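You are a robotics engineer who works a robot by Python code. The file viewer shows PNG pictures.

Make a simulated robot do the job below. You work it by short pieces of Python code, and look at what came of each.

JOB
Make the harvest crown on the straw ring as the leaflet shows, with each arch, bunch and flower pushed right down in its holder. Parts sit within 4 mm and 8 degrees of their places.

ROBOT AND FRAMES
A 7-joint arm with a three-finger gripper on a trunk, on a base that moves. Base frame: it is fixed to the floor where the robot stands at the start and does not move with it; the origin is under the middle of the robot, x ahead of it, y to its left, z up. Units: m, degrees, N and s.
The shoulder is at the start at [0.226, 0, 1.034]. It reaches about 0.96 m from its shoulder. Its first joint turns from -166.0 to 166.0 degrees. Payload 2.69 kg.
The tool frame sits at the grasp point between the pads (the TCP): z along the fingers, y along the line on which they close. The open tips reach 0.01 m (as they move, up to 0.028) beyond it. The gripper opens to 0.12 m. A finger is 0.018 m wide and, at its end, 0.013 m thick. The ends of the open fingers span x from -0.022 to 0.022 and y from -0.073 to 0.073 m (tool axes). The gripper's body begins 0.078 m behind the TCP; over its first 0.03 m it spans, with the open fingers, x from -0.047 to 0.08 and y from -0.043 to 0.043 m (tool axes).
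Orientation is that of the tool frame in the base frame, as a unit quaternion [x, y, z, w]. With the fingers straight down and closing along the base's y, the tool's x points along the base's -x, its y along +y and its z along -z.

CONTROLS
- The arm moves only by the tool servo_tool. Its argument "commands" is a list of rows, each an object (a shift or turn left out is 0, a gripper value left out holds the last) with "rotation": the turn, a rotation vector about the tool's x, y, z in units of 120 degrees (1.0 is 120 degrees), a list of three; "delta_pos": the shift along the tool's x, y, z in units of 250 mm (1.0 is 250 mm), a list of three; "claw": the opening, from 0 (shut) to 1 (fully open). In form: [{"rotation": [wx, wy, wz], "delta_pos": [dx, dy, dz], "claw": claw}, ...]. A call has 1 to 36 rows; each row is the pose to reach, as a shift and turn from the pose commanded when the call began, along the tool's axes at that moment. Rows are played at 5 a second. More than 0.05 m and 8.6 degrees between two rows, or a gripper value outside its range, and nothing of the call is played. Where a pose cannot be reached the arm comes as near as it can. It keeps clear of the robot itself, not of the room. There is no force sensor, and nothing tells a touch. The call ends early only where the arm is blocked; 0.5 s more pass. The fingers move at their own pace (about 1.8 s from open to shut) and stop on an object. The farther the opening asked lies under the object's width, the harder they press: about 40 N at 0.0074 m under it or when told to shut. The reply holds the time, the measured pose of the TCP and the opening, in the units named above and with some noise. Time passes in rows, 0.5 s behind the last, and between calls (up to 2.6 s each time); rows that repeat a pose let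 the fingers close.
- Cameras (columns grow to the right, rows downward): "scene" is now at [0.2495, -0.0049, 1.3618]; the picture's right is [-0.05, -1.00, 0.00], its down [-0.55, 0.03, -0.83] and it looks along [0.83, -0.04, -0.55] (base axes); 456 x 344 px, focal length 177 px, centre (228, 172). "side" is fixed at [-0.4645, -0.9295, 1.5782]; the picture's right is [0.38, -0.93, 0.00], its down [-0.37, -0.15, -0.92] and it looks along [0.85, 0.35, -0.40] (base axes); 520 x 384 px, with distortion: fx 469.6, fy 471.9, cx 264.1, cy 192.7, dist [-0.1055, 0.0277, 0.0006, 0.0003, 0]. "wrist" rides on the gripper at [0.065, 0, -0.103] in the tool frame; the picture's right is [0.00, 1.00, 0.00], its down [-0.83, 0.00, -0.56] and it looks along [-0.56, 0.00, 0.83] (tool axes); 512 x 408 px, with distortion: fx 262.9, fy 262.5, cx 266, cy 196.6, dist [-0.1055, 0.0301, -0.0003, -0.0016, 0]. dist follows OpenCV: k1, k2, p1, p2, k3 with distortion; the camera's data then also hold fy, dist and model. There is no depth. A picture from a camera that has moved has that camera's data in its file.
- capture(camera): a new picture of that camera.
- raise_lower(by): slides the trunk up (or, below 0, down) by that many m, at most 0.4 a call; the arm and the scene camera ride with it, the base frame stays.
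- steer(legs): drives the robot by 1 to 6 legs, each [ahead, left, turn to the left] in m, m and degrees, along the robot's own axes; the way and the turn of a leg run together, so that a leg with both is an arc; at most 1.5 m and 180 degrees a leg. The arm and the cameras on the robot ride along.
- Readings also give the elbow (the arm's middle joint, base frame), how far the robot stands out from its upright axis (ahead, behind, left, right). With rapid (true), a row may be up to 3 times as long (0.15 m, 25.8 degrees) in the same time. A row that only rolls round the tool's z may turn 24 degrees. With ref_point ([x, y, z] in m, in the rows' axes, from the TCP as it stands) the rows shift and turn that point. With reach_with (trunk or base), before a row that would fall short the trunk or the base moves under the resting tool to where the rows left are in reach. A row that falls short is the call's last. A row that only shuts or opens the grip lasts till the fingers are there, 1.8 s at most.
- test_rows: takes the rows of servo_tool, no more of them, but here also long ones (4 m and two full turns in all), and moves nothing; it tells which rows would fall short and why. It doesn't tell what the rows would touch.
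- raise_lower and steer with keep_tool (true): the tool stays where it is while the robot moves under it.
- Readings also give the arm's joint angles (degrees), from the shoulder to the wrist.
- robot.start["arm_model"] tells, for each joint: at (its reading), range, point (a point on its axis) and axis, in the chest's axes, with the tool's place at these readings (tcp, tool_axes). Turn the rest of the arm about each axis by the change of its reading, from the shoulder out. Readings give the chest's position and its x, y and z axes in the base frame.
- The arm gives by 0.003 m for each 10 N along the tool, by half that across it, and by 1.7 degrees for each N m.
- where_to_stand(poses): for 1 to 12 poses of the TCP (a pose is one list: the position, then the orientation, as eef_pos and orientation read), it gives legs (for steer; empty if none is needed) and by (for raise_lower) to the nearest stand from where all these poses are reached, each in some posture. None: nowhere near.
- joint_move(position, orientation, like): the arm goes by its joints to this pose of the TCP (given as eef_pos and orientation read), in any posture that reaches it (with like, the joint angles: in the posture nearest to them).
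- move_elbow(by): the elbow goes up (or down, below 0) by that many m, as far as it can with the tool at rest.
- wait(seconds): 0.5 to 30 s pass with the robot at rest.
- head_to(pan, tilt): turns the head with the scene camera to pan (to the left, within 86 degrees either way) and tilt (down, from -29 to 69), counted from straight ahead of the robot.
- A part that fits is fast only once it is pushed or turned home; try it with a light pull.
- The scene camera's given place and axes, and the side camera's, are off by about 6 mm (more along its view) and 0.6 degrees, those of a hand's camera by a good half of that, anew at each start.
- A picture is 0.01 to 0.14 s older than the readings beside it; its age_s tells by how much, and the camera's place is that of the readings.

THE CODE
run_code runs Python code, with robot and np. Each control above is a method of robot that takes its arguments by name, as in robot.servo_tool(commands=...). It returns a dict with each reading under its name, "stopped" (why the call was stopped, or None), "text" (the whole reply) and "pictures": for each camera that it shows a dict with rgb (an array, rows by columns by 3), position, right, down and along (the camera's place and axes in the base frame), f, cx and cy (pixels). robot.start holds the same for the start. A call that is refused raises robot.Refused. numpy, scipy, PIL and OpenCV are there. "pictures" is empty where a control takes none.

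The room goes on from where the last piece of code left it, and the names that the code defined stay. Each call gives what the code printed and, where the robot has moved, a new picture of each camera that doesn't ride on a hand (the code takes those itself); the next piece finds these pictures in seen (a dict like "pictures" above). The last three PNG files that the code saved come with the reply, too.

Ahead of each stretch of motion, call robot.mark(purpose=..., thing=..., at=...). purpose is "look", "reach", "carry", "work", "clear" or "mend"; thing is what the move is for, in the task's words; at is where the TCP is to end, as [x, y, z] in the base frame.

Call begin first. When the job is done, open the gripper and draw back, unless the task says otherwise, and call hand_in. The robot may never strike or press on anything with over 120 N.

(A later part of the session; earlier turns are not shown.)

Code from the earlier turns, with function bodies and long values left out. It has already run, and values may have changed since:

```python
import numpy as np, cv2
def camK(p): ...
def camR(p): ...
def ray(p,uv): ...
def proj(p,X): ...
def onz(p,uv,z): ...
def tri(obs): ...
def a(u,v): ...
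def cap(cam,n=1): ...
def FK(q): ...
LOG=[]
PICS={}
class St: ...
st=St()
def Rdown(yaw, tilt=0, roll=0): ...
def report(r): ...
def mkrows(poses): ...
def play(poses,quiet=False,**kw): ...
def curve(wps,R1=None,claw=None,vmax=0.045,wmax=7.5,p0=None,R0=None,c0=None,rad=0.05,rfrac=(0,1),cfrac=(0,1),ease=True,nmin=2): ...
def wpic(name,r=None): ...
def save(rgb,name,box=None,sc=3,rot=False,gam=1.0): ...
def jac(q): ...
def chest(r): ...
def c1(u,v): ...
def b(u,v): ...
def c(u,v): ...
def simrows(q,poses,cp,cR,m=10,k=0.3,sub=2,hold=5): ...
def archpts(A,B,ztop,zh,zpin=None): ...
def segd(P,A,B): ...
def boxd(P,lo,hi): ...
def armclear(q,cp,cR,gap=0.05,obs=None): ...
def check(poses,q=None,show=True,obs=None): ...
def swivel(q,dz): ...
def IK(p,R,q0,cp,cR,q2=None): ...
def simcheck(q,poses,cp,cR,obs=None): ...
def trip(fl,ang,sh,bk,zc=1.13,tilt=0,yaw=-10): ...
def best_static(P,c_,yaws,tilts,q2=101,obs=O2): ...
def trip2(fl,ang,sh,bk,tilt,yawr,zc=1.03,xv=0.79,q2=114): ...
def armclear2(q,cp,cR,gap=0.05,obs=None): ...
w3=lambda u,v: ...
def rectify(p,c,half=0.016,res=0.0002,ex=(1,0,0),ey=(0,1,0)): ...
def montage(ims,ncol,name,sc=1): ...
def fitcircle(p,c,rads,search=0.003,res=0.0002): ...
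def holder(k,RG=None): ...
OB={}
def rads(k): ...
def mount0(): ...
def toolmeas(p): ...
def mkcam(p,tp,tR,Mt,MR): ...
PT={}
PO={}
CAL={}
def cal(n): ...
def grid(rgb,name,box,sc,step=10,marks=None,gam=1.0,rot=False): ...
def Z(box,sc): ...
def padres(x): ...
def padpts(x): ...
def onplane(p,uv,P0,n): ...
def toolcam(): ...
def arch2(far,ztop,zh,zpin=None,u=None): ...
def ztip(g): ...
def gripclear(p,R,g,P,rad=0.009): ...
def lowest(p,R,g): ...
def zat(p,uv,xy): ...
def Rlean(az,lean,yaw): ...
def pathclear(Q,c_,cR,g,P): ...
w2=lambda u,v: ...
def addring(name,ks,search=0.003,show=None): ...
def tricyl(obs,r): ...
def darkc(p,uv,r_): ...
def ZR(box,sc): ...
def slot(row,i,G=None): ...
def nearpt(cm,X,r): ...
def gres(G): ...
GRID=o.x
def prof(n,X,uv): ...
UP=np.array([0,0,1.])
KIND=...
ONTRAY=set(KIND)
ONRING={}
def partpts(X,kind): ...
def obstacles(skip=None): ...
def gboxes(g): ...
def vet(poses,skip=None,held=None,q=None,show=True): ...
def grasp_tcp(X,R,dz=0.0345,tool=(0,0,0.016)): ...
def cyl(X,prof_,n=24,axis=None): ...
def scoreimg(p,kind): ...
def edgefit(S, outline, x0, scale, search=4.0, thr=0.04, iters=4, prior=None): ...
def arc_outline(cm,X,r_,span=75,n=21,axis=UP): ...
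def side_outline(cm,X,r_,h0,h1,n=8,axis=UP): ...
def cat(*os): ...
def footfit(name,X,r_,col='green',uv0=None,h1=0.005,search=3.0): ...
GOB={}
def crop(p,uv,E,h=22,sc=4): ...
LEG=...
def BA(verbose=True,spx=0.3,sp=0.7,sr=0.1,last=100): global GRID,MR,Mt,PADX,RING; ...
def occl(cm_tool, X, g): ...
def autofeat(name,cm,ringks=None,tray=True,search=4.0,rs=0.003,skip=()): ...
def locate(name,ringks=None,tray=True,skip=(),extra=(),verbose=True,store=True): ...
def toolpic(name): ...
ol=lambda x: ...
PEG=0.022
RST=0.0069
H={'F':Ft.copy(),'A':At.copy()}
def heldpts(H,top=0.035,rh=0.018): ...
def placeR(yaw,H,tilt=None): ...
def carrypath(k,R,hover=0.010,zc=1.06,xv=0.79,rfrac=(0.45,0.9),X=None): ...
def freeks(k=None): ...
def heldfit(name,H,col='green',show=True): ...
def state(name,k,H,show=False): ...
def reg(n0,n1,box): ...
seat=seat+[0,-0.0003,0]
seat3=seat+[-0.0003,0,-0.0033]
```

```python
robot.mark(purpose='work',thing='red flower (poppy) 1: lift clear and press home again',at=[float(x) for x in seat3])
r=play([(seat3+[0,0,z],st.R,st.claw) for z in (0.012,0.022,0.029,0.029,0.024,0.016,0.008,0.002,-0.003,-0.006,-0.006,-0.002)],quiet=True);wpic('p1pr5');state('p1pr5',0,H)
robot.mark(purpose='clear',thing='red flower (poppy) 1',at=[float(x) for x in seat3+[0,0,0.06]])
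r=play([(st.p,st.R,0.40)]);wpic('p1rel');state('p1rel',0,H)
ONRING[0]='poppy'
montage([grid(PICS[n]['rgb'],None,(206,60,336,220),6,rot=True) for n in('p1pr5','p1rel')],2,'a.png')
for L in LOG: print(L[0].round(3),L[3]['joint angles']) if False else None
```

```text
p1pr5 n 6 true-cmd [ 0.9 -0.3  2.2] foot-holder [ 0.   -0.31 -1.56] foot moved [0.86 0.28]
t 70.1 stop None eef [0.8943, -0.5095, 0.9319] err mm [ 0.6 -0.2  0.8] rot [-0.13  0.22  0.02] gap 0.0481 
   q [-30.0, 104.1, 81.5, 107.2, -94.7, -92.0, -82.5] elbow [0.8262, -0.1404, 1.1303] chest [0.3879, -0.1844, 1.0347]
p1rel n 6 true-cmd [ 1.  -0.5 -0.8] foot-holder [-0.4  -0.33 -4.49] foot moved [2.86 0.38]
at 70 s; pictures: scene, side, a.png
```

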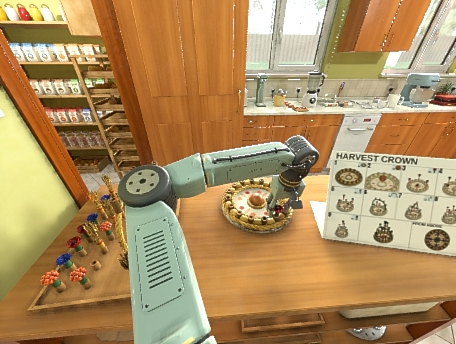

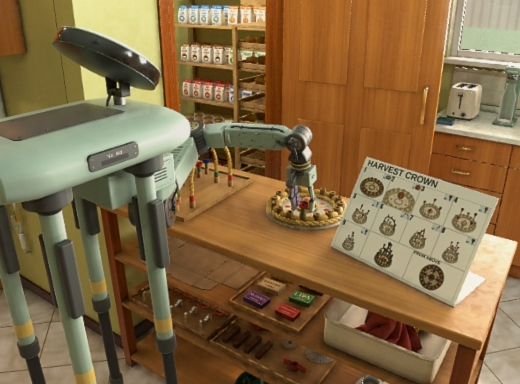

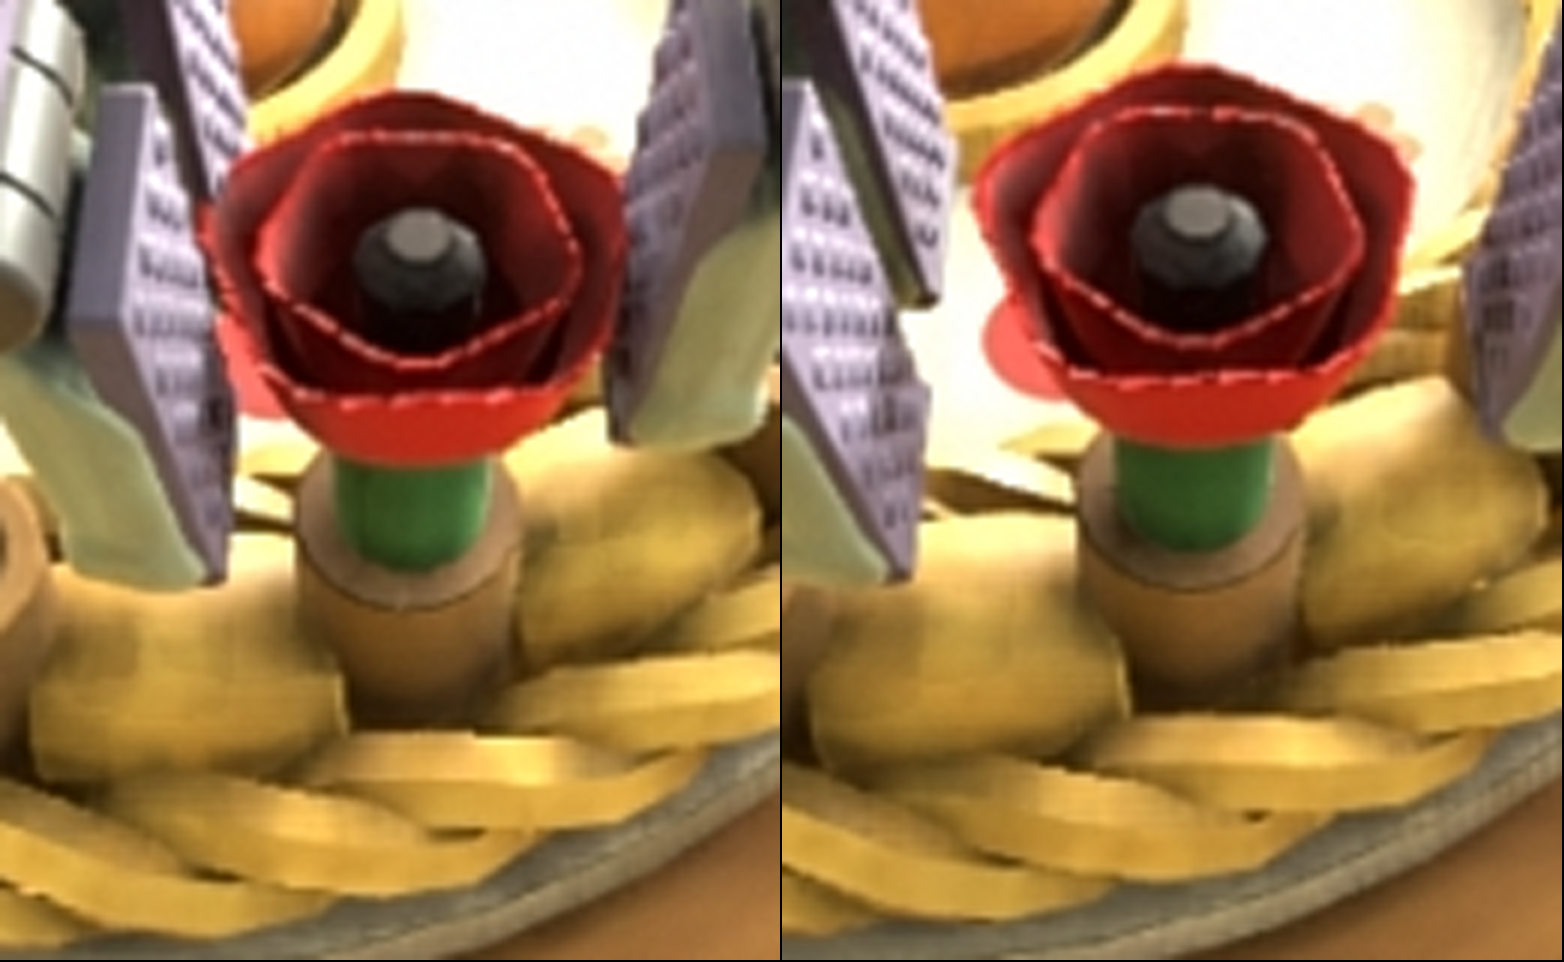

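```python
def holderfit(name,k):
    cm=cal(name);X=holder(k)
    ol=lambda x:cat(arc_outline(cm,np.r_[x,X[2]],0.0109,span=70),side_outline(cm,np.r_[x,X[2]],0.0109,-0.003,0.0,3))
    S=scoreimg(cm,'lum');S=-abs(S*0)+S
    c_,sc_,im=fitcircle(cm,X,[0.0109],search=0.001);return c_
def pistil(name,X):
    cm=cal(name);c_,sc_,im=fitcircle(cm,X+[0,0,0.0385],[0.0026],search=0.002);return c_
for n in ['p1pr','p1pr2','p1n','p1pr3','p1pr4','p1s0','p1s5','p1s9','p1pr5','p1rel']:
    if n not in CAL: locate(n,freeks(0)+[],tray=False,verbose=False)
    X,E,med=footfit(n,holder(0),RST,h1=0.004);print(n,'foot',((X-holder(0))*1000)[:2].round(2),'rim',((holderfit(n,0)-holder(0))*1000)[:2].round(2),'pistil',((pistil(n,holder(0))-holder(0))*1000)[:2].round(2))
```

```text
p1pr foot [ 0.13 -0.06] rim [0.07 0.69] pistil [ 1.56 -0.35]
p1pr2 foot [0.05 0.66] rim [-0.11  0.87] pistil [0.9  0.41]
p1n foot [-0.11  0.84] rim [0.24 0.54] pistil [1.03 0.44]
p1pr3 foot [0.21 0.55] rim [0.17 0.38] pistil [0.96 0.13]
p1pr4 foot [ 0.03 -0.19] rim [-0.3   0.95] pistil [ 0.91 -0.48]
p1s0 foot [-0.02 -0.3 ] rim [-0.32  1.07] pistil [ 1.09 -0.59]
p1s5 foot [-0.29  0.05] rim [0.24 0.53] pistil [ 0.86 -0.36]
p1s9 foot [ 0.34 -0.15] rim [-0.35  1.13] pistil [ 2.04 -0.61]
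p1pr5 foot [-0.03 -0.01] rim [0.3  0.27] pistil [ 0.91 -0.33]
p1rel foot [-0.13 -0.09] rim [-0.61  0.87] pistil [ 0.77 -0.25]
at 70 s; pictures: none, as the robot has not moved
```

```python
cm=cal('ball3');X=PT['gF']
ol=lambda x:cat(arc_outline(cm,np.r_[x[:2],X[2]],x[2]),side_outline(cm,np.r_[x[:2],X[2]],x[2],0.001,0.012,6))
print('leg r',edgefit(scoreimg(cm,'green'),ol,np.r_[X[:2],0.0095],1e-3)[0])
cm=cal('p1at');X=PT['gN'];print('leg r',edgefit(scoreimg(cm,'green'),ol,np.r_[X[:2],0.0095],1e-3)[0])
X=PT['rN'];print('leg r',edgefit(scoreimg(cm,'red'),ol,np.r_[X[:2],0.0095],1e-3)[0])
RLEG=0.0091
for k in [(0,1),(1,0),(1,1)]: GOB[('p1at',k)]=proj(cal('p1at'),slot(*k))
for k in ['gN','rN','gF']: PO[('p1at',k)]=proj(cal('p1at'),PT[k])
for (n,k) in list(GOB):
    X,E,med=footfit(n,onz(cal(n),GOB[(n,k)],GRID[2]),RST,h1=0.004);GOB[(n,k)]=proj(cal(n),X)
for (n,k) in list(PO):
    if k in LEG:
        X,E,med=footfit(n,onz(cal(n),PO[(n,k)],GRID[2]),RLEG,'green' if k[0]=='g' else 'red',h1=0.010);PO[(n,k)]=proj(cal(n),X)
for k,X,uv,_ in cal('p1hov')['F']: OB[('p1hov',k)]=uv
det=BA(last=4);print({k:PT[k] for k in LEG})
```

```text
leg r [ 1.1192 -0.0634  0.009 ]
leg r [ 0.8813 -0.0244  0.0087]
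leg r [ 0.87   -0.0926  0.0091]
ring5 rms 0.40 true-cmd mm [-0.1  0.8 -0.8] deg [-0.06  0.16 -0.17] true-read [ 0.22 -0.56 -1.   -0.03 -0.05  0.02]
p1pre rms 0.30 true-cmd mm [ 0.9 -1.8  0.9] deg [-0.12  0.37  0.03] true-read [ 0.01  0.32 -0.06  0.02 -0.   -0.01]
p1at rms 0.34 true-cmd mm [ 0.8 -0.5 -1.4] deg [-0.09  0.4  -0.21] true-read [-0.11  0.02  0.96  0.01  0.02 -0.  ]
p1hov rms 0.43 true-cmd mm [-1.4 -1.2 -1.3] deg [-0.11  0.02 -0.03] true-read [-0.27  0.5   0.02  0.02 -0.04  0.04]
mount [-1.    1.36  1.83 -0.4  -0.46 -0.18] +- [0.32 0.19 0.72 0.05 0.06 0.05] pad [  8.7   8.6   9.6 -36.3  60.2  62.   13.1] rms 0.48
ring [ 1.0145 -0.4878  0.8859  0.1199] 190.52 +- [0.3  0.33 0.74 0.22 0.13] 
grid [ 0.8428  0.0778  0.8731 -9.262   0.05    0.0006  0.0642] [0.64 0.63 0.81 0.16 0.12 0.39 0.41]
{'gF': array([ 1.1189, -0.0635,  0.8734]), 'rF': array([ 1.1079, -0.1326,  0.8725]), 'gN': array([ 0.8821, -0.0247,  0.8731]), 'rN': array([ 0.8705, -0.0931,  0.873 ])}
at 70 s; pictures: none, as the robot has not moved
```

```python
YT=GRID[3];TU=np.array([np.cos(np.radians(YT)),np.sin(np.radians(YT)),0]);TV=np.array([-TU[1],TU[0],0])
def vet(poses,skip=None,held=None,show=True,q2low=101):
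    cp,cR=chest(st.r);P=obstacles(skip)
    Q=simrows(st.r['joint angles'],poses,cp,cR,m=8,k=1);best={}
    for i,qq in enumerate(Q[:len(poses)]):
        pp,R,cl=poses[i];d,el=armclear2(qq,cp,cR,cl*0.12,{'a':P});d={k:d[k] for k in('upper','elbow','fore','wrist')}
        gc=gripclear(pp,R,cl*0.12,P,0.008);k=min(gc,key=gc.get);dd={'arm':(min(d.values()),min(d,key=d.get)),'grip':(gc[k],k)}
        if qq[1]>q2low:
            q_,e=IK(pp,R,qq,cp,cR,q2low)
            if e<0.05 and q_[5]>-110:
                d,_=armclear2(q_,cp,cR,cl*0.12,{'a':P});d={k:d[k] for k in('upper','elbow','fore','wrist')};dd['low']=(min(d.values()),min(d,key=d.get))
        if held is not None:
            Hh=pp+R.apply(held[:,:3]);dd['held']=((np.linalg.norm(P[None]-Hh[:,None],axis=2)-held[:,3:4]).min()-0.008,'')
        for k,v in dd.items():
            if k not in best or v[0]<best[k][0]: best[k]=(round(float(v[0]),3),v[1],i)
    if show: print('rows',len(poses),best,'q end',Q[-1].round(0),'q4 %.0f..%.0f q6min %.0f q7 %.0f..%.0f'%(Q[:,3].min(),Q[:,3].max(),Q[:,5].min(),Q[:,6].min(),Q[:,6].max()))
    return best
PATHS=[]
def go(poses,**kw):
    PATHS.append((st.r['joint angles'],chest(st.r),poses));r=play(poses,**kw);PATHS[-1]+=(r['joint angles'],);return r
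def slowend(poses,p1,steps):
    R,cl=poses[-1][1],poses[-1][2];return poses+[(np.array(p1)+[0,0,z],R,cl) for z in steps]
GDZ={'poppy':0.0345,'rowan':0.0345,'blue':0.030,'wheat':0.085}
def fetchpath(sl,tilt=12,zc=1.035,xv=0.79,opening=0.048,yaw=None,lift=0.09):
    R=Rdown(YT if yaw is None else yaw,tilt);g1=grasp_tcp(slot(*sl),R,GDZ[KIND[sl]]);zc=max(zc,g1[2]+0.06)
    w=[st.p+[0,0,lift],[xv+0.01,-0.24,zc],[xv,-0.03,zc]]
    if g1[0]>0.95: w+=[[xv+0.04,g1[1]+0.025,zc]]
    w+=[[g1[0],g1[1],zc-0.01],g1+[0,0,0.03]]
    ps=curve(w,R,claw=opening/0.12,rad=[0.06,0.15]+[0.08]*(len(w)-4)+[0.05],rfrac=(0.12,0.6),cfrac=(0.2,0.6),vmax=0.048)
    return slowend(ps,g1,(0.013,0.0)),g1
def atgrasp(name,sl):
    global H
    p=wpic(name);cm=locate(name);T=cm['tool'];kind=KIND[sl];X=slot(*sl);E=np.zeros((0,2))
    if kind!='wheat':
        X1,E,med=footfit(name,X,RST,h1=0.003);print('foot vs slot',((X1-X)*1000).round(1),len(E),round(med,2))
        if len(E)>18 and med<0.45 and np.linalg.norm(X1-X)<0.0025: X=X1
    H={'F':T[1].inv().apply(X-T[0]),'A':T[1].inv().apply(UP),'kind':kind};hd=H['F']+GDZ[kind]*H['A'];print('head in tool',(hd*1000).round(1))
    mk=[E,(proj(cm,cyl(X,[(0.017 if kind!='wheat' else 0.011,GDZ[kind])])),(255,255,255))]
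    grid(p['rgb'],'a.png',(146,60,386,260),5,marks=mk,rot=True);return hd
sl=(1,2);a1,g1=fetchpath(sl);b_=vet(a1,sl)
print(robot.test_rows(commands=mkrows(a1))['text'])
```

```text
rows 21 {'arm': (0.035, 'elbow', 0), 'grip': (0.005, 'skn', 18), 'low': (0.022, 'elbow', 2)} q end [-97.  88.  70.  92. -88. -98.   1.] q4 88..133 q6min -108 q7 -82..1
every row is in reach
at 70 s; pictures: scene, side
```

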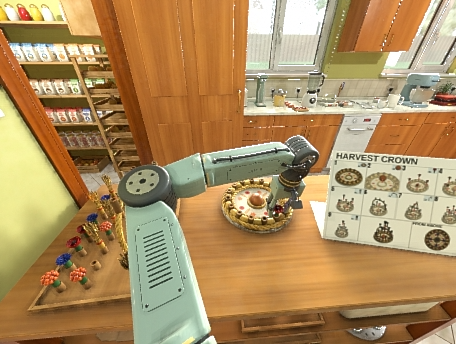

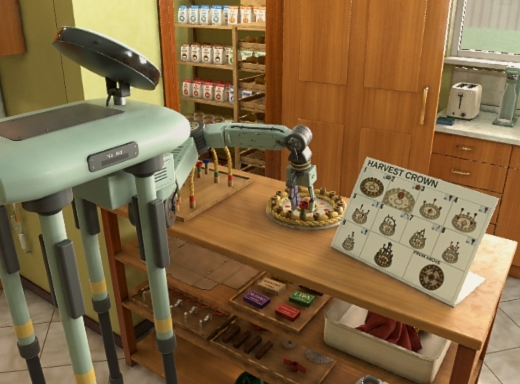

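```python
def fetchpath(sl,tilt=12,zc=1.04,xv=0.79,opening=0.046,yaw=None,lift=0.09):
    R=Rdown(YT if yaw is None else yaw,tilt);g1=grasp_tcp(slot(*sl),R,GDZ[KIND[sl]]);zc=max(zc,g1[2]+0.07)
    w=[st.p+[0,0,lift],[xv+0.01,-0.24,zc],[xv,-0.03,zc]]
    if g1[0]>0.95: w+=[[xv+0.04,g1[1]+0.025,zc]]
    w+=[[g1[0],g1[1],zc],g1+[0,0,0.06]]
    ps=curve(w,R,claw=opening/0.12,rad=[0.06,0.15]+[0.08]*(len(w)-4)+[0.04],rfrac=(0.12,0.6),cfrac=(0.2,0.6),vmax=0.048)
    return slowend(ps,g1,(0.04,0.022,0.008,0.0)),g1
a1,g1=fetchpath(sl);b_=vet(a1,sl)
robot.mark(purpose='reach',thing='red flower (poppy) 2',at=[float(x) for x in g1])
r=go(a1);hd=atgrasp('p2at',sl)
```

```text
rows 23 {'arm': (0.035, 'elbow', 0), 'grip': (0.006, 'skn', 20), 'low': (0.023, 'elbow', 2)} q end [-97.  88.  70.  92. -89. -98.   1.] q4 86..132 q6min -108 q7 -82..2
t 75.2 stop None eef [0.9498, 0.1252, 0.923] err mm [ 0.6 -0.3 -0.2] rot [0.29 0.23 0.07] gap 0.0464 
   q [-98.9, 95.6, 78.4, 92.1, -96.3, -89.6, 1.3] elbow [0.5487, 0.1459, 1.0779] chest [0.3885, -0.1838, 1.0367]
p2at feats [((1, 2), 0.3), ((1, 4), 1.5)] 
   true-cmd mm [ 0. -1.  1.] deg [0.22 0.24 0.07] true-read [ 0.1 -0.7  0.7]
foot vs slot [-0.6  0.8  0. ] 29 0.27
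head in tool [ 1.   1.6 16.8]
at 75 s; pictures: scene, side, a.png
```

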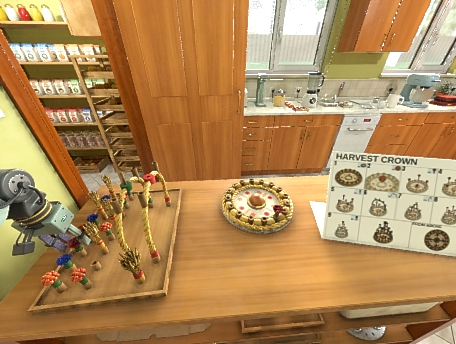

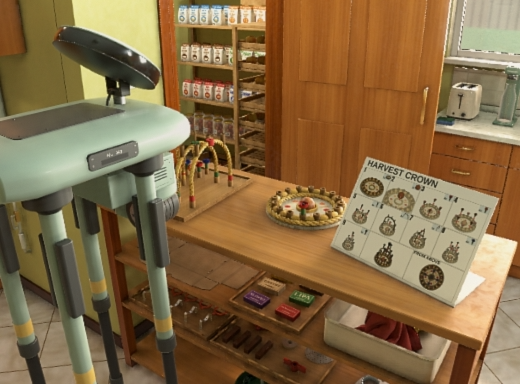

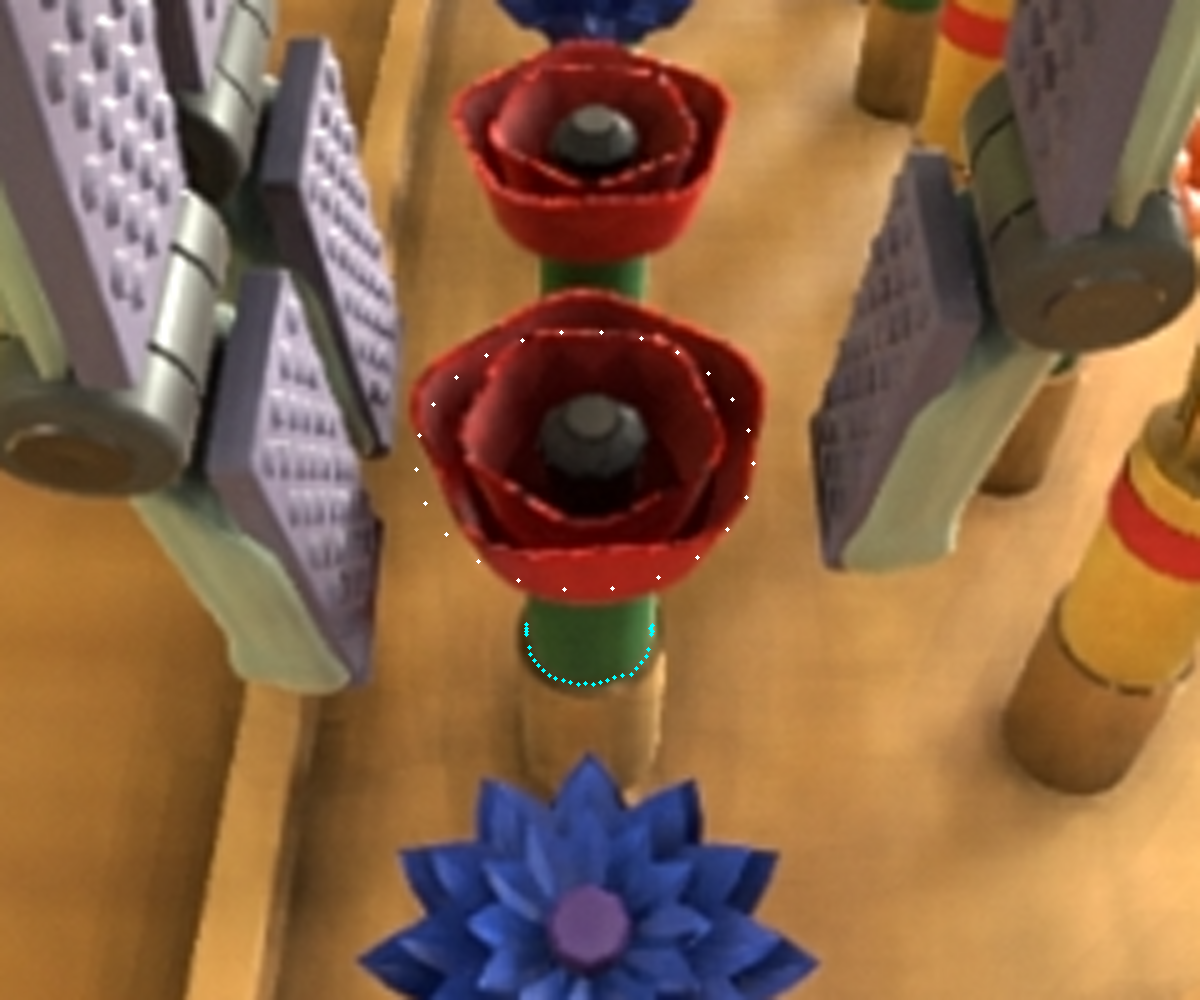

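```python
GRIP={'poppy':0.027,'rowan':0.027,'blue':0.027,'wheat':0.016}
def liftcarry(sl,k,yaw,hd,hover=0.011,zc=1.06,xv=0.79,X=None,grip=None,rfrac=(0.45,0.9)):
    kind=H['kind'];cor=np.array([hd[0],hd[1],0])*0.8;cor=cor if np.linalg.norm(cor)>0.0008 else cor*0
    g0=st.p+st.R.apply(cor);cl=(grip or GRIP[kind])/0.12;ps=[]
    H1=dict(H);H1['F']=H['F']-cor
    if np.any(cor): ps+=[(g0,st.R,st.claw)]
    ps+=[(g0,st.R,cl),(g0,st.R,cl)]+[(g0+[0,0,z],st.R,cl) for z in (0.005,0.016,0.034)]
    tilt=np.degrees(np.arccos(-st.R.apply([0,0,1])[2]));R=placeR(yaw,H1,tilt);X=holder(k) if X is None else X
    hp=X+[0,0,PEG+hover]-R.apply(H1['F']);zc=zc+GDZ[kind]-0.0345
    w=[[g0[0],g0[1],zc]]
    if g0[0]>0.97: w+=[[xv+0.03,0.085,zc]]
    w+=[[xv,-0.03,zc],[xv,-0.2,zc],[hp[0],hp[1],hp[2]+0.06],hp+[0,0,0.012]]
    ps+=curve(w,R,p0=ps[-1][0],c0=cl,rad=[0.04]+[0.1]*(len(w)-3)+[0.05],rfrac=rfrac,vmax=0.048)+[(hp,R,cl)]
    return ps,H1,hp
def athover(name,k,X=None):
    global H
    p=wpic(name);cm=locate(name,freeks(k),tray=False);T=cm['tool'];X=holder(k) if X is None else X
    At=H['A'];e1=np.cross([0,1,0],At);e1/=np.linalg.norm(e1);e2=np.cross(At,e1)
    x,E1,med=heldfit(name,H);print('foot moved',(x*1000).round(2),len(E1),round(med,2),'gap',st.r['finger_gap'])
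    H['F1']=H['F']+x[0]*e1+x[1]*e2
    tip=T[0]+T[1].apply(H['F1']-PEG*At);d=tip-X;print('tip-holder mm',(d*1000).round(1))
    grid(p['rgb'],'a.png',(206,60,336,220),7,marks=[E1,(proj(cm,cyl(X,[(0.0109,0),(0.0055,0)])),(255,0,255)),(proj(cm,cyl(tip,[(0.0035,0)],12)),(255,255,255))],rot=True)
    save(p['rgb'],'b.png',None,2,rot=True);return d
k=8
for yw in (-10,10):
    a3,H1,hp=liftcarry(sl,k,yw,hd);vet(a3[5:],sl,heldpts(H1));print(len(a3),robot.test_rows(commands=mkrows(a3))['text'])
```

```text
rows 23 {'arm': (0.067, 'elbow', 18), 'grip': (0.017, 'slk', 0), 'held': (0.018, '', 7), 'low': (0.021, 'elbow', 17)} q end [-20. 107.  92.  57. -98. -89. -40.] q4 54..130 q6min -100 q7 -57..3
28 every row is in reach
rows 23 {'arm': (0.072, 'elbow', 18), 'grip': (0.017, 'slk', 0), 'held': (0.018, '', 7), 'low': (0.038, 'fore', 18)} q end [-17. 108.  94.  54. -96. -92. -60.] q4 51..130 q6min -100 q7 -69..3
28 every row is in reach
at 75 s; pictures: scene, side
```

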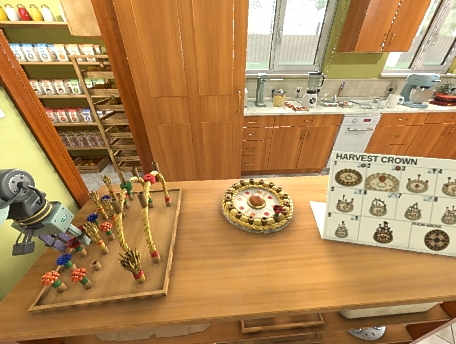

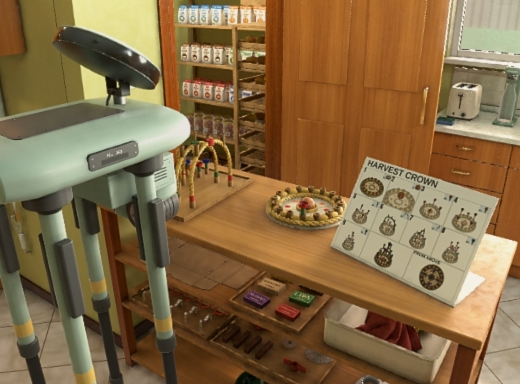

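```python
a3,H1,hp=liftcarry(sl,k,10.5,hd)
robot.mark(purpose='carry',thing='red flower (poppy) 2',at=[float(x) for x in hp-[0,0,0.033]])
r=go(a3);H=H1;ONTRAY.discard(sl);d=athover('p2hov',k)
```

```text
t 81.7 stop None eef [1.1282, -0.4665, 0.9709] err mm [-1.1  0.3  0.9] rot [0.23 0.09 0.04] gap 0.0342 
   q [-16.5, 106.4, 90.9, 52.8, -93.3, -93.7, -60.2] elbow [0.834, -0.2249, 1.139] chest [0.3877, -0.185, 1.0352]
p2hov feats [(6, 0.2), (7, 0.3), (9, 0.1), (10, 0.2)] 
   true-cmd mm [-0.4 -0.9  1.2] deg [0.18 0.15 0.02] true-read [-0.  -0.5  0.2]
foot moved [ 0.97 -0.34] 29 0.16 gap 0.0342
tip-holder mm [ 0.4 -0.8 12.2]
at 82 s; pictures: scene, side, a.png, b.png
```

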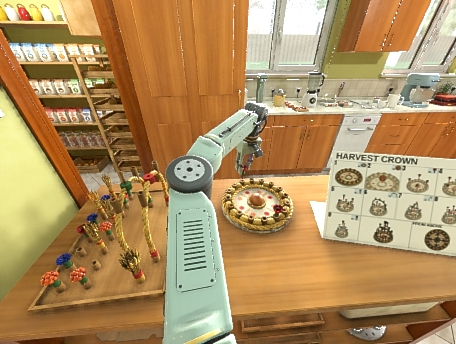

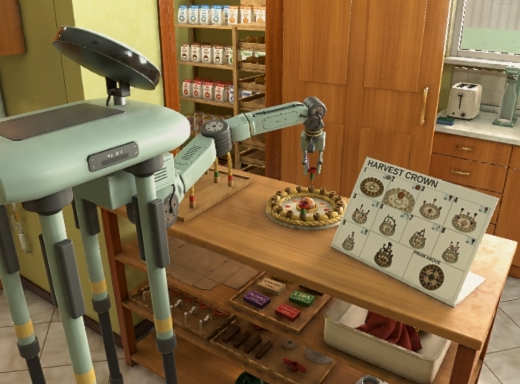

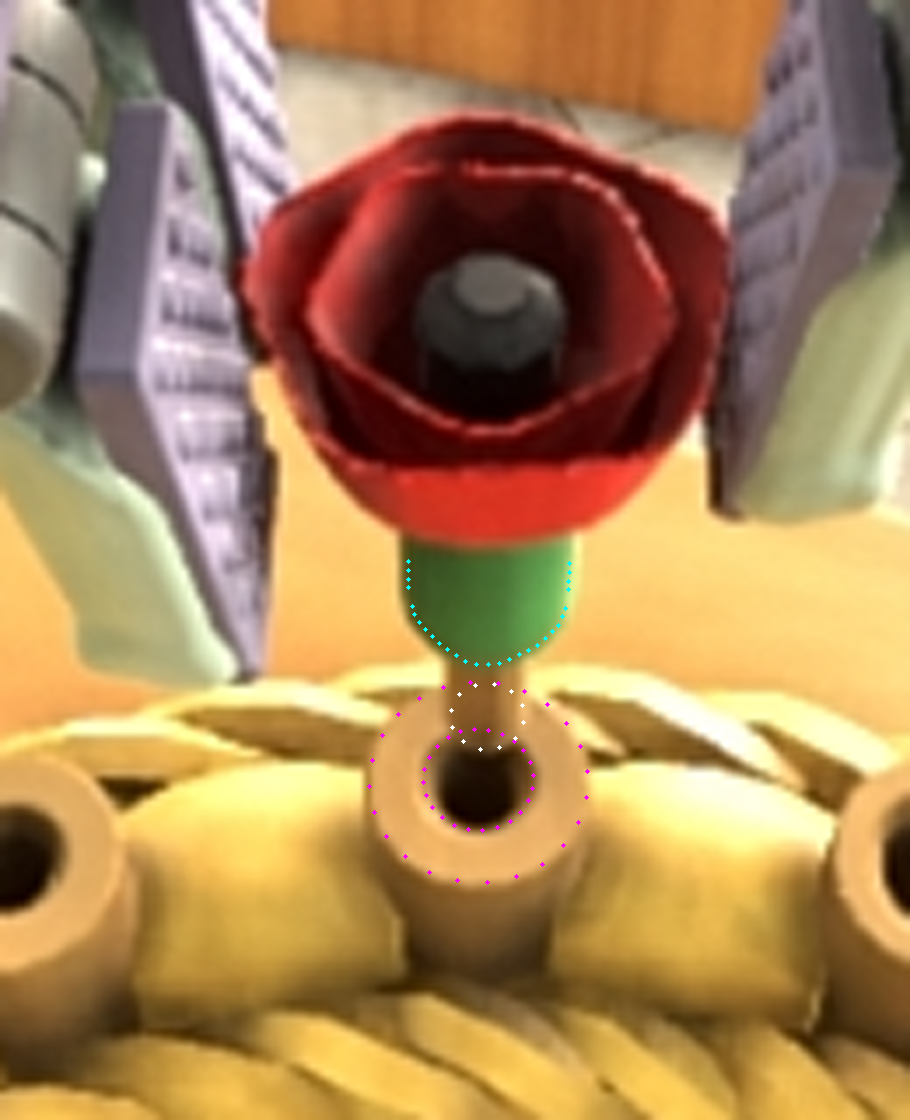

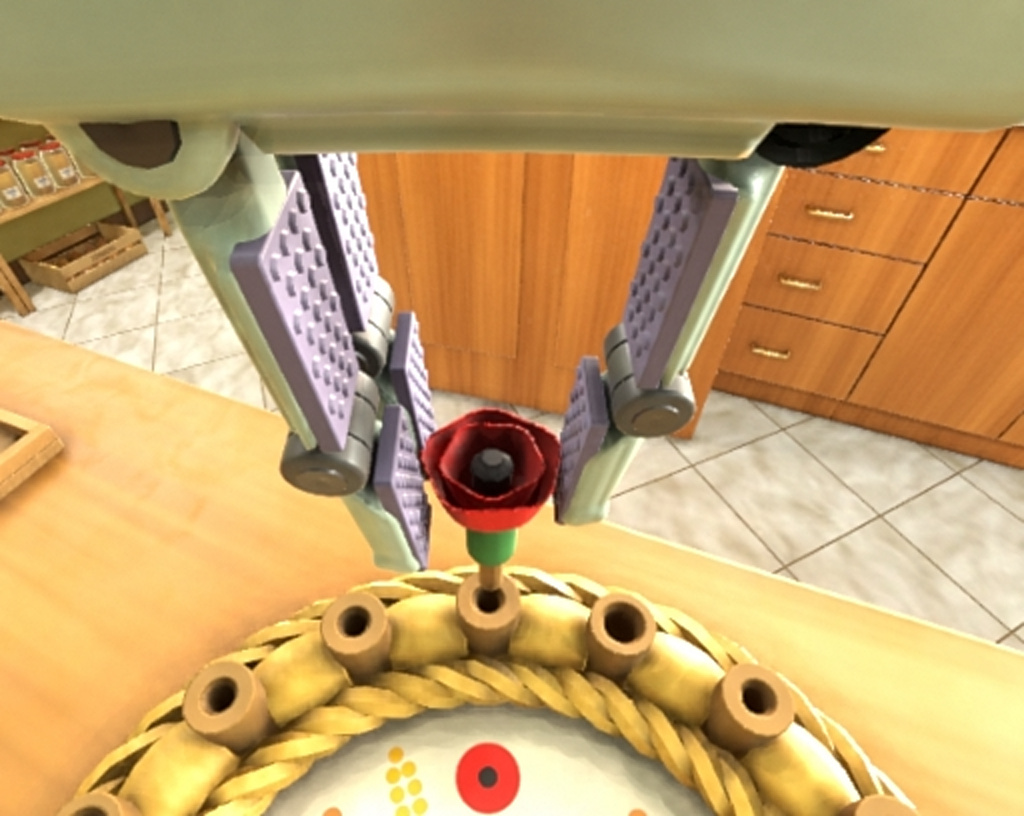

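```python
def insertrows(d,press=0.006,end=-0.002):
    base=st.p-np.r_[d[:2],0];seat=base-[0,0,d[2]+PEG];h=d[2]+PEG
    zs=[h-0.003,PEG+0.003,PEG-0.004,0.009,0.002,-0.003,-press,-press]+([end] if end is not None else [])
    return [(seat+[0,0,z],st.R,st.claw) for z in zs],seat
def seated(name,k,show='a.png',col='green',r_=None):
    p=wpic(name);cm=locate(name,freeks(k),tray=False,verbose=False);T=cm['tool'];f=T[0]+T[1].apply(H['F1'])-holder(k)
    X,E,med=footfit(name,holder(k),r_ or RST,col,h1=0.004)
    print(name,'n',len(cm['F']),'true-cmd',((T[0]-st.p)*1000).round(1),'foot by hand',(f*1000).round(1),'foot seen at seat height',((X-holder(k))*1000)[:2].round(1),len(E),round(med,2),'gap',st.r['finger_gap'])
    return grid(p['rgb'],show,(206,60,336,220),6,marks=[E],rot=True)
rows,seat=insertrows(d)
robot.mark(purpose='work',thing='red flower (poppy) 2: press home',at=[float(x) for x in seat])
r=play(rows);i1=seated('p2pr',k)
robot.mark(purpose='work',thing='red flower (poppy) 2: light pull',at=[float(x) for x in seat+[0,0,0.002]])
r=play([(seat+[0,0,z],st.R,st.claw) for z in (0.0005,0.002)]);i2=seated('p2pu',k);montage([i1,i2],2,'a.png')
```

```text
t 83.7 stop None eef [1.1312, -0.4666, 0.9368] err mm [ 2.3 -0.6  3. ] rot [ 0.14 -0.16  0.03] gap 0.0342 
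   q [-17.9, 103.3, 91.0, 56.1, -90.9, -91.2, -62.0] elbow [0.8369, -0.2165, 1.1195] chest [0.3877, -0.1832, 1.0356]
p2pr n 4 true-cmd [ 1.1 -0.7  2.7] foot by hand [ 1.9  0.  -0.4] foot seen at seat height [ 0.5 -0.3] 29 0.29 gap 0.0342
t 84.3 stop None eef [1.1311, -0.4665, 0.937] err mm [ 2.2 -0.5 -0.8] rot [ 0.    0.18 -0.1 ] gap 0.0342 
   q [-17.8, 103.3, 90.8, 55.7, -91.1, -91.7, -61.8] elbow [0.837, -0.2174, 1.1165] chest [0.3877, -0.1833, 1.0353]
p2pu n 4 true-cmd [ 1.2 -0.7 -1.5] foot by hand [ 1.7 -0.  -0.7] foot seen at seat height [ 0.5 -0.4] 29 0.31 gap 0.0342
at 84 s; pictures: scene, side, a.png
```

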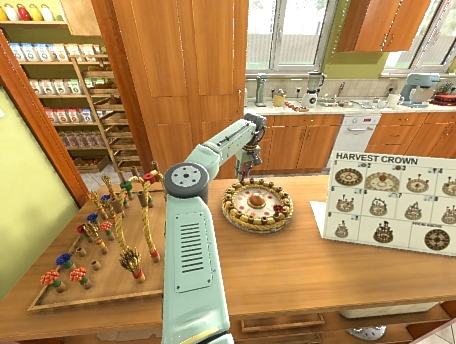

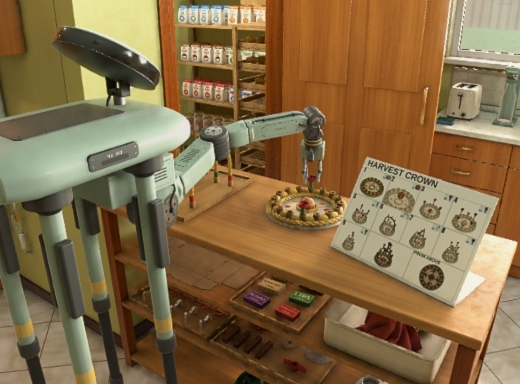

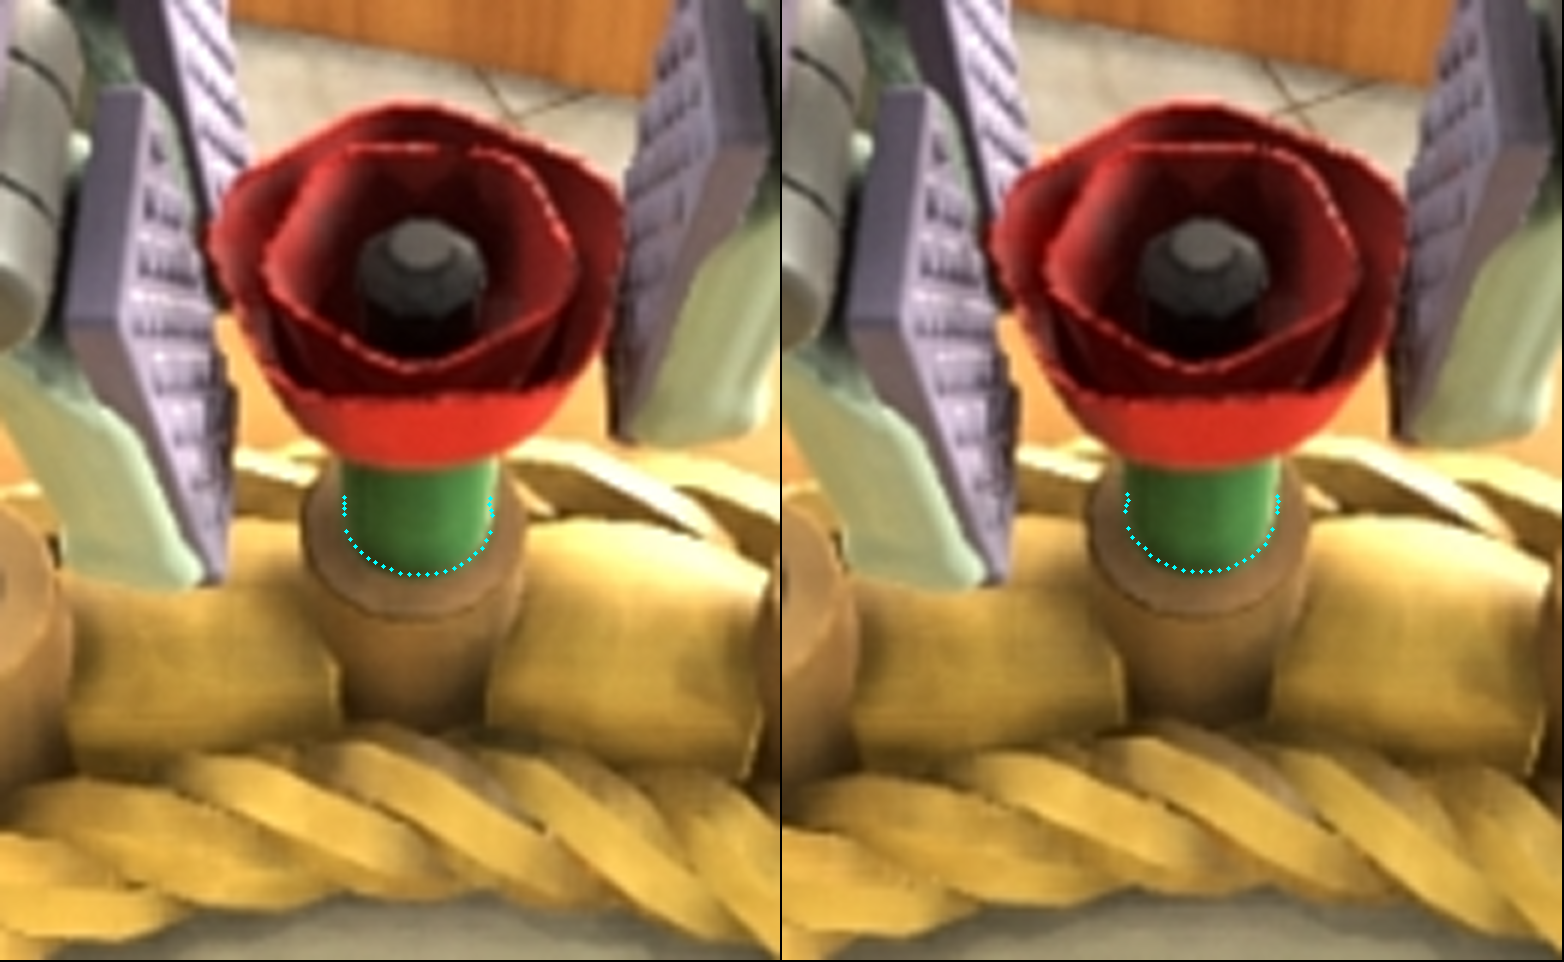

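```python
r=play([(seat+[0,0,0.0035],st.R,st.claw)]*2);i3=seated('p2pu2',k);montage([i1,i2,i3],3,'a.png',0.7)
for n0,n1 in [('p2pr','p2pu'),('p2pu','p2pu2')]: print(n0,n1,'pistil',reg(n0,n1,(254,160,280,188)),'holder front',reg(n0,n1,(246,88,290,119)),'cupboard',reg(n0,n1,(225,200,285,260)))
```

```text
t 85.0 stop None eef [1.129, -0.4666, 0.94] err mm [ 0.1 -0.6  0.7] rot [ 0.    0.18 -0.1 ] gap 0.0342 
   q [-17.7, 103.5, 90.7, 55.7, -91.1, -91.8, -61.7] elbow [0.8362, -0.2161, 1.1179] chest [0.3876, -0.1833, 1.0355]
p2pu2 n 4 true-cmd [ 0.8 -0.5 -0.1] foot by hand [1.2 0.2 2.3] foot seen at seat height [1.6 0.2] 29 0.4 gap 0.0342
p2pr p2pu pistil [0.03 0.03] holder front [-0.42  0.66] cupboard [-0.58  0.6 ]
p2pu p2pu2 pistil [-0.01  0.05] holder front [-0.24 -1.5 ] cupboard [ 0.16 -0.01]
at 85 s; pictures: scene, side, a.png
```

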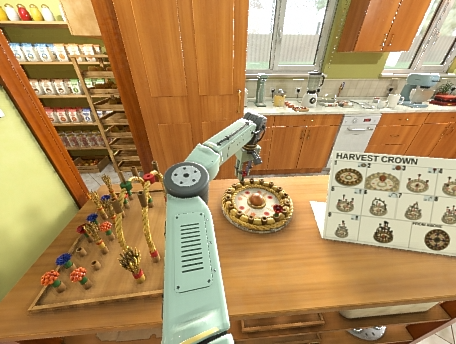

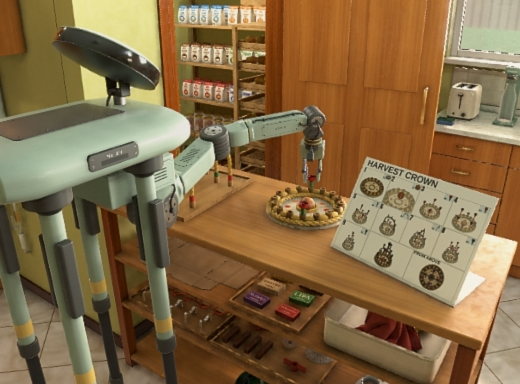

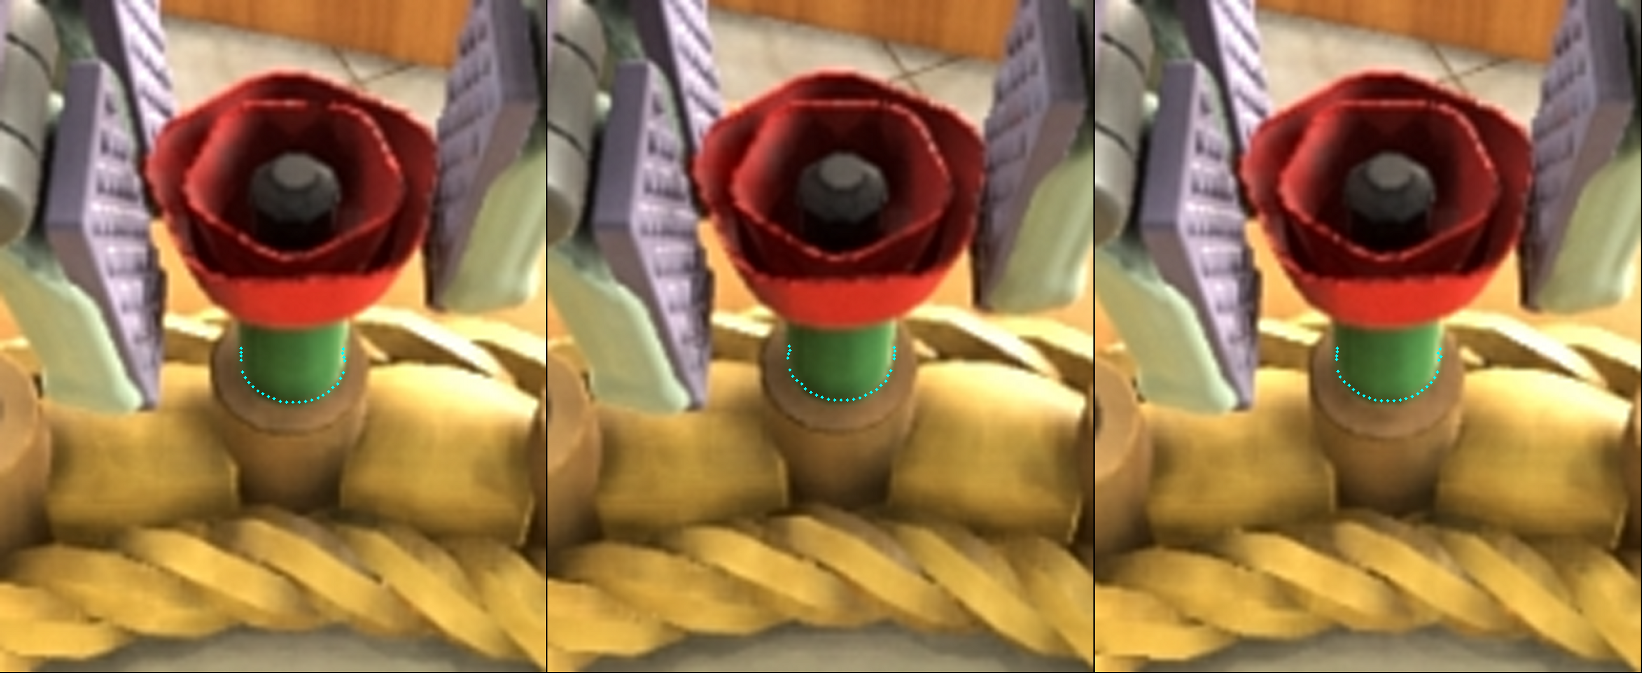

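```python
seat=seat+np.array([-0.0012,0,0.0003])
robot.mark(purpose='work',thing='red flower (poppy) 2: lift clear and press home again',at=[float(x) for x in seat])
r=play([(seat+[0,0,z],st.R,st.claw) for z in (0.012,0.022,0.029,0.029,0.024,0.016,0.008,0.002,-0.002,-0.0045,-0.0045,-0.002)]);i1=seated('p2pr2',k)
```

```text
t 87.6 stop None eef [1.1283, -0.4661, 0.9365] err mm [ 0.6 -0.1  2.4] rot [ 0.02 -0.04 -0.1 ] gap 0.0342 
   q [-18.3, 103.1, 90.8, 56.7, -90.8, -91.3, -62.3] elbow [0.837, -0.2153, 1.1188] chest [0.388, -0.1821, 1.0369]
p2pr2 n 4 true-cmd [ 1.1 -0.1  2.4] foot by hand [ 0.5  0.5 -0.5] foot seen at seat height [0.1 0.5] 29 0.32 gap 0.0342
at 88 s; pictures: scene, side, a.png
```

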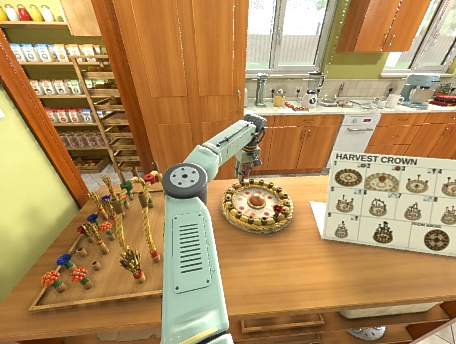

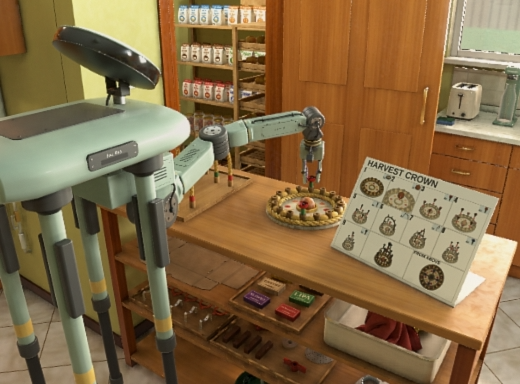

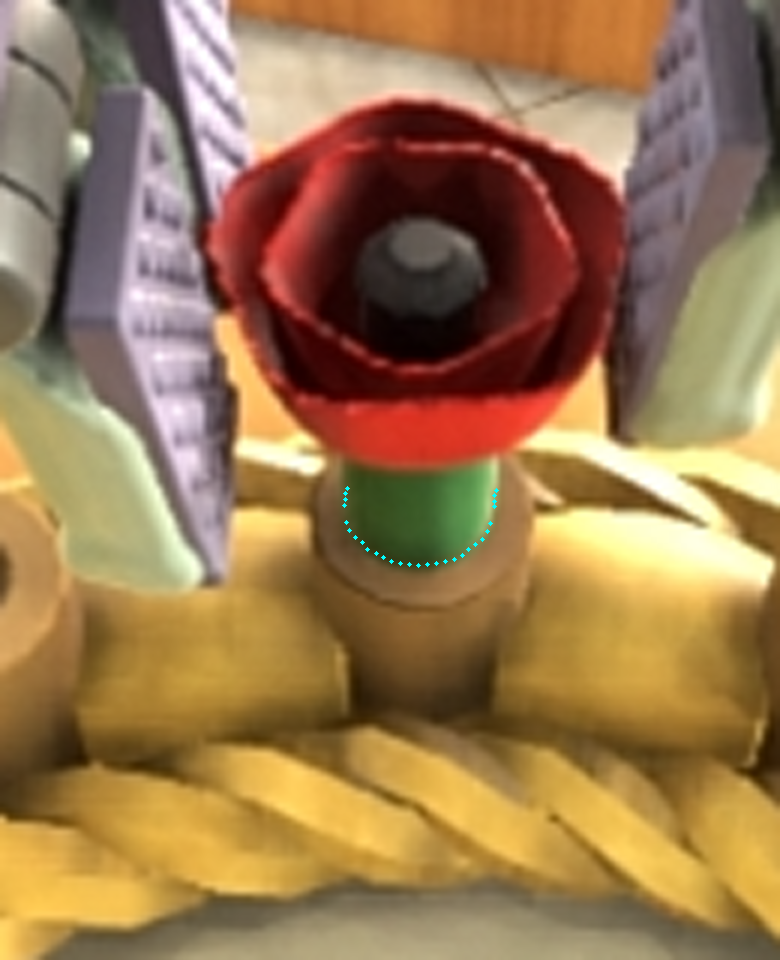

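```python
def release(thing,k,kind,opening=0.046):
    robot.mark(purpose='clear',thing=thing,at=[float(x) for x in st.p])
    r=play([(st.p,st.R,opening/0.12)],quiet=True);ONRING[k]=kind;return r
def fetchpath(sl,tilt=12,zc=1.04,xv=0.79,opening=0.046,yaw=None,lift=0.085):
    R=Rdown(YT if yaw is None else yaw,tilt);g1=grasp_tcp(slot(*sl),R,GDZ[KIND[sl]]);zc=max(zc,g1[2]+0.07)
    w=[st.p+[0,0,lift]]
    if st.p[0]>0.96: w+=[[0.87,min(st.p[1],-0.42)+0.02,max(zc,st.p[2]+lift)]]
    w+=[[xv+0.005,-0.24,zc],[xv,-0.03,zc]]
    if g1[0]>0.93: w+=[[xv+0.04,g1[1]+0.02,zc]]
    w+=[[g1[0],g1[1],zc],g1+[0,0,0.06]]
    ps=curve(w,R,claw=opening/0.12,rad=[0.05]+[0.1]*(len(w)-3)+[0.04],rfrac=(0.25,0.65),cfrac=(0.2,0.6),vmax=0.048)
    return slowend(ps,g1,(0.04,0.022,0.008,0.0)),g1
release('red flower (poppy) 2',8,'poppy')
sl=(1,3);a1,g1=fetchpath(sl);ONRING.pop(8);b_=vet(a1,sl);ONRING[8]='poppy'
if min(v[0] for v in b_.values())>0.004:
    robot.mark(purpose='reach',thing='red flower (poppy) 3',at=[float(x) for x in g1])
    r=go(a1);hd=atgrasp('p3at',sl)
```

```text
rows 28 {'arm': (0.041, 'wrist', 27), 'grip': (0.012, 'stip', 26), 'low': (0.042, 'elbow', 3)} q end [-90.  91.  73.  84. -89. -95.   2.] q4 54..133 q6min -108 q7 -93..3
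t 94.4 stop None eef [1.0002, 0.1184, 0.9222] err mm [ 1.6  0.9 -1. ] rot [ 0.04 -0.1   0.04] gap 0.0466 
   q [-91.1, 96.9, 80.1, 83.3, -96.2, -88.5, 2.3] elbow [0.5962, 0.1359, 1.0822] chest [0.388, -0.1832, 1.0335]
p3at feats [((1, 6), 1.6), ((1, 3), 0.3), ((0, 3), 1.1), ('rF', 0.4)] 
   true-cmd mm [ 0.8  0.1 -1.9] deg [ 0.09 -0.05  0.02] true-read [-0.6 -0.5 -0.2]
foot vs slot [-0.9  0.8  0. ] 29 0.38
head in tool [ 1.4  0.5 13.8]
at 94 s; pictures: scene, side, a.png
```

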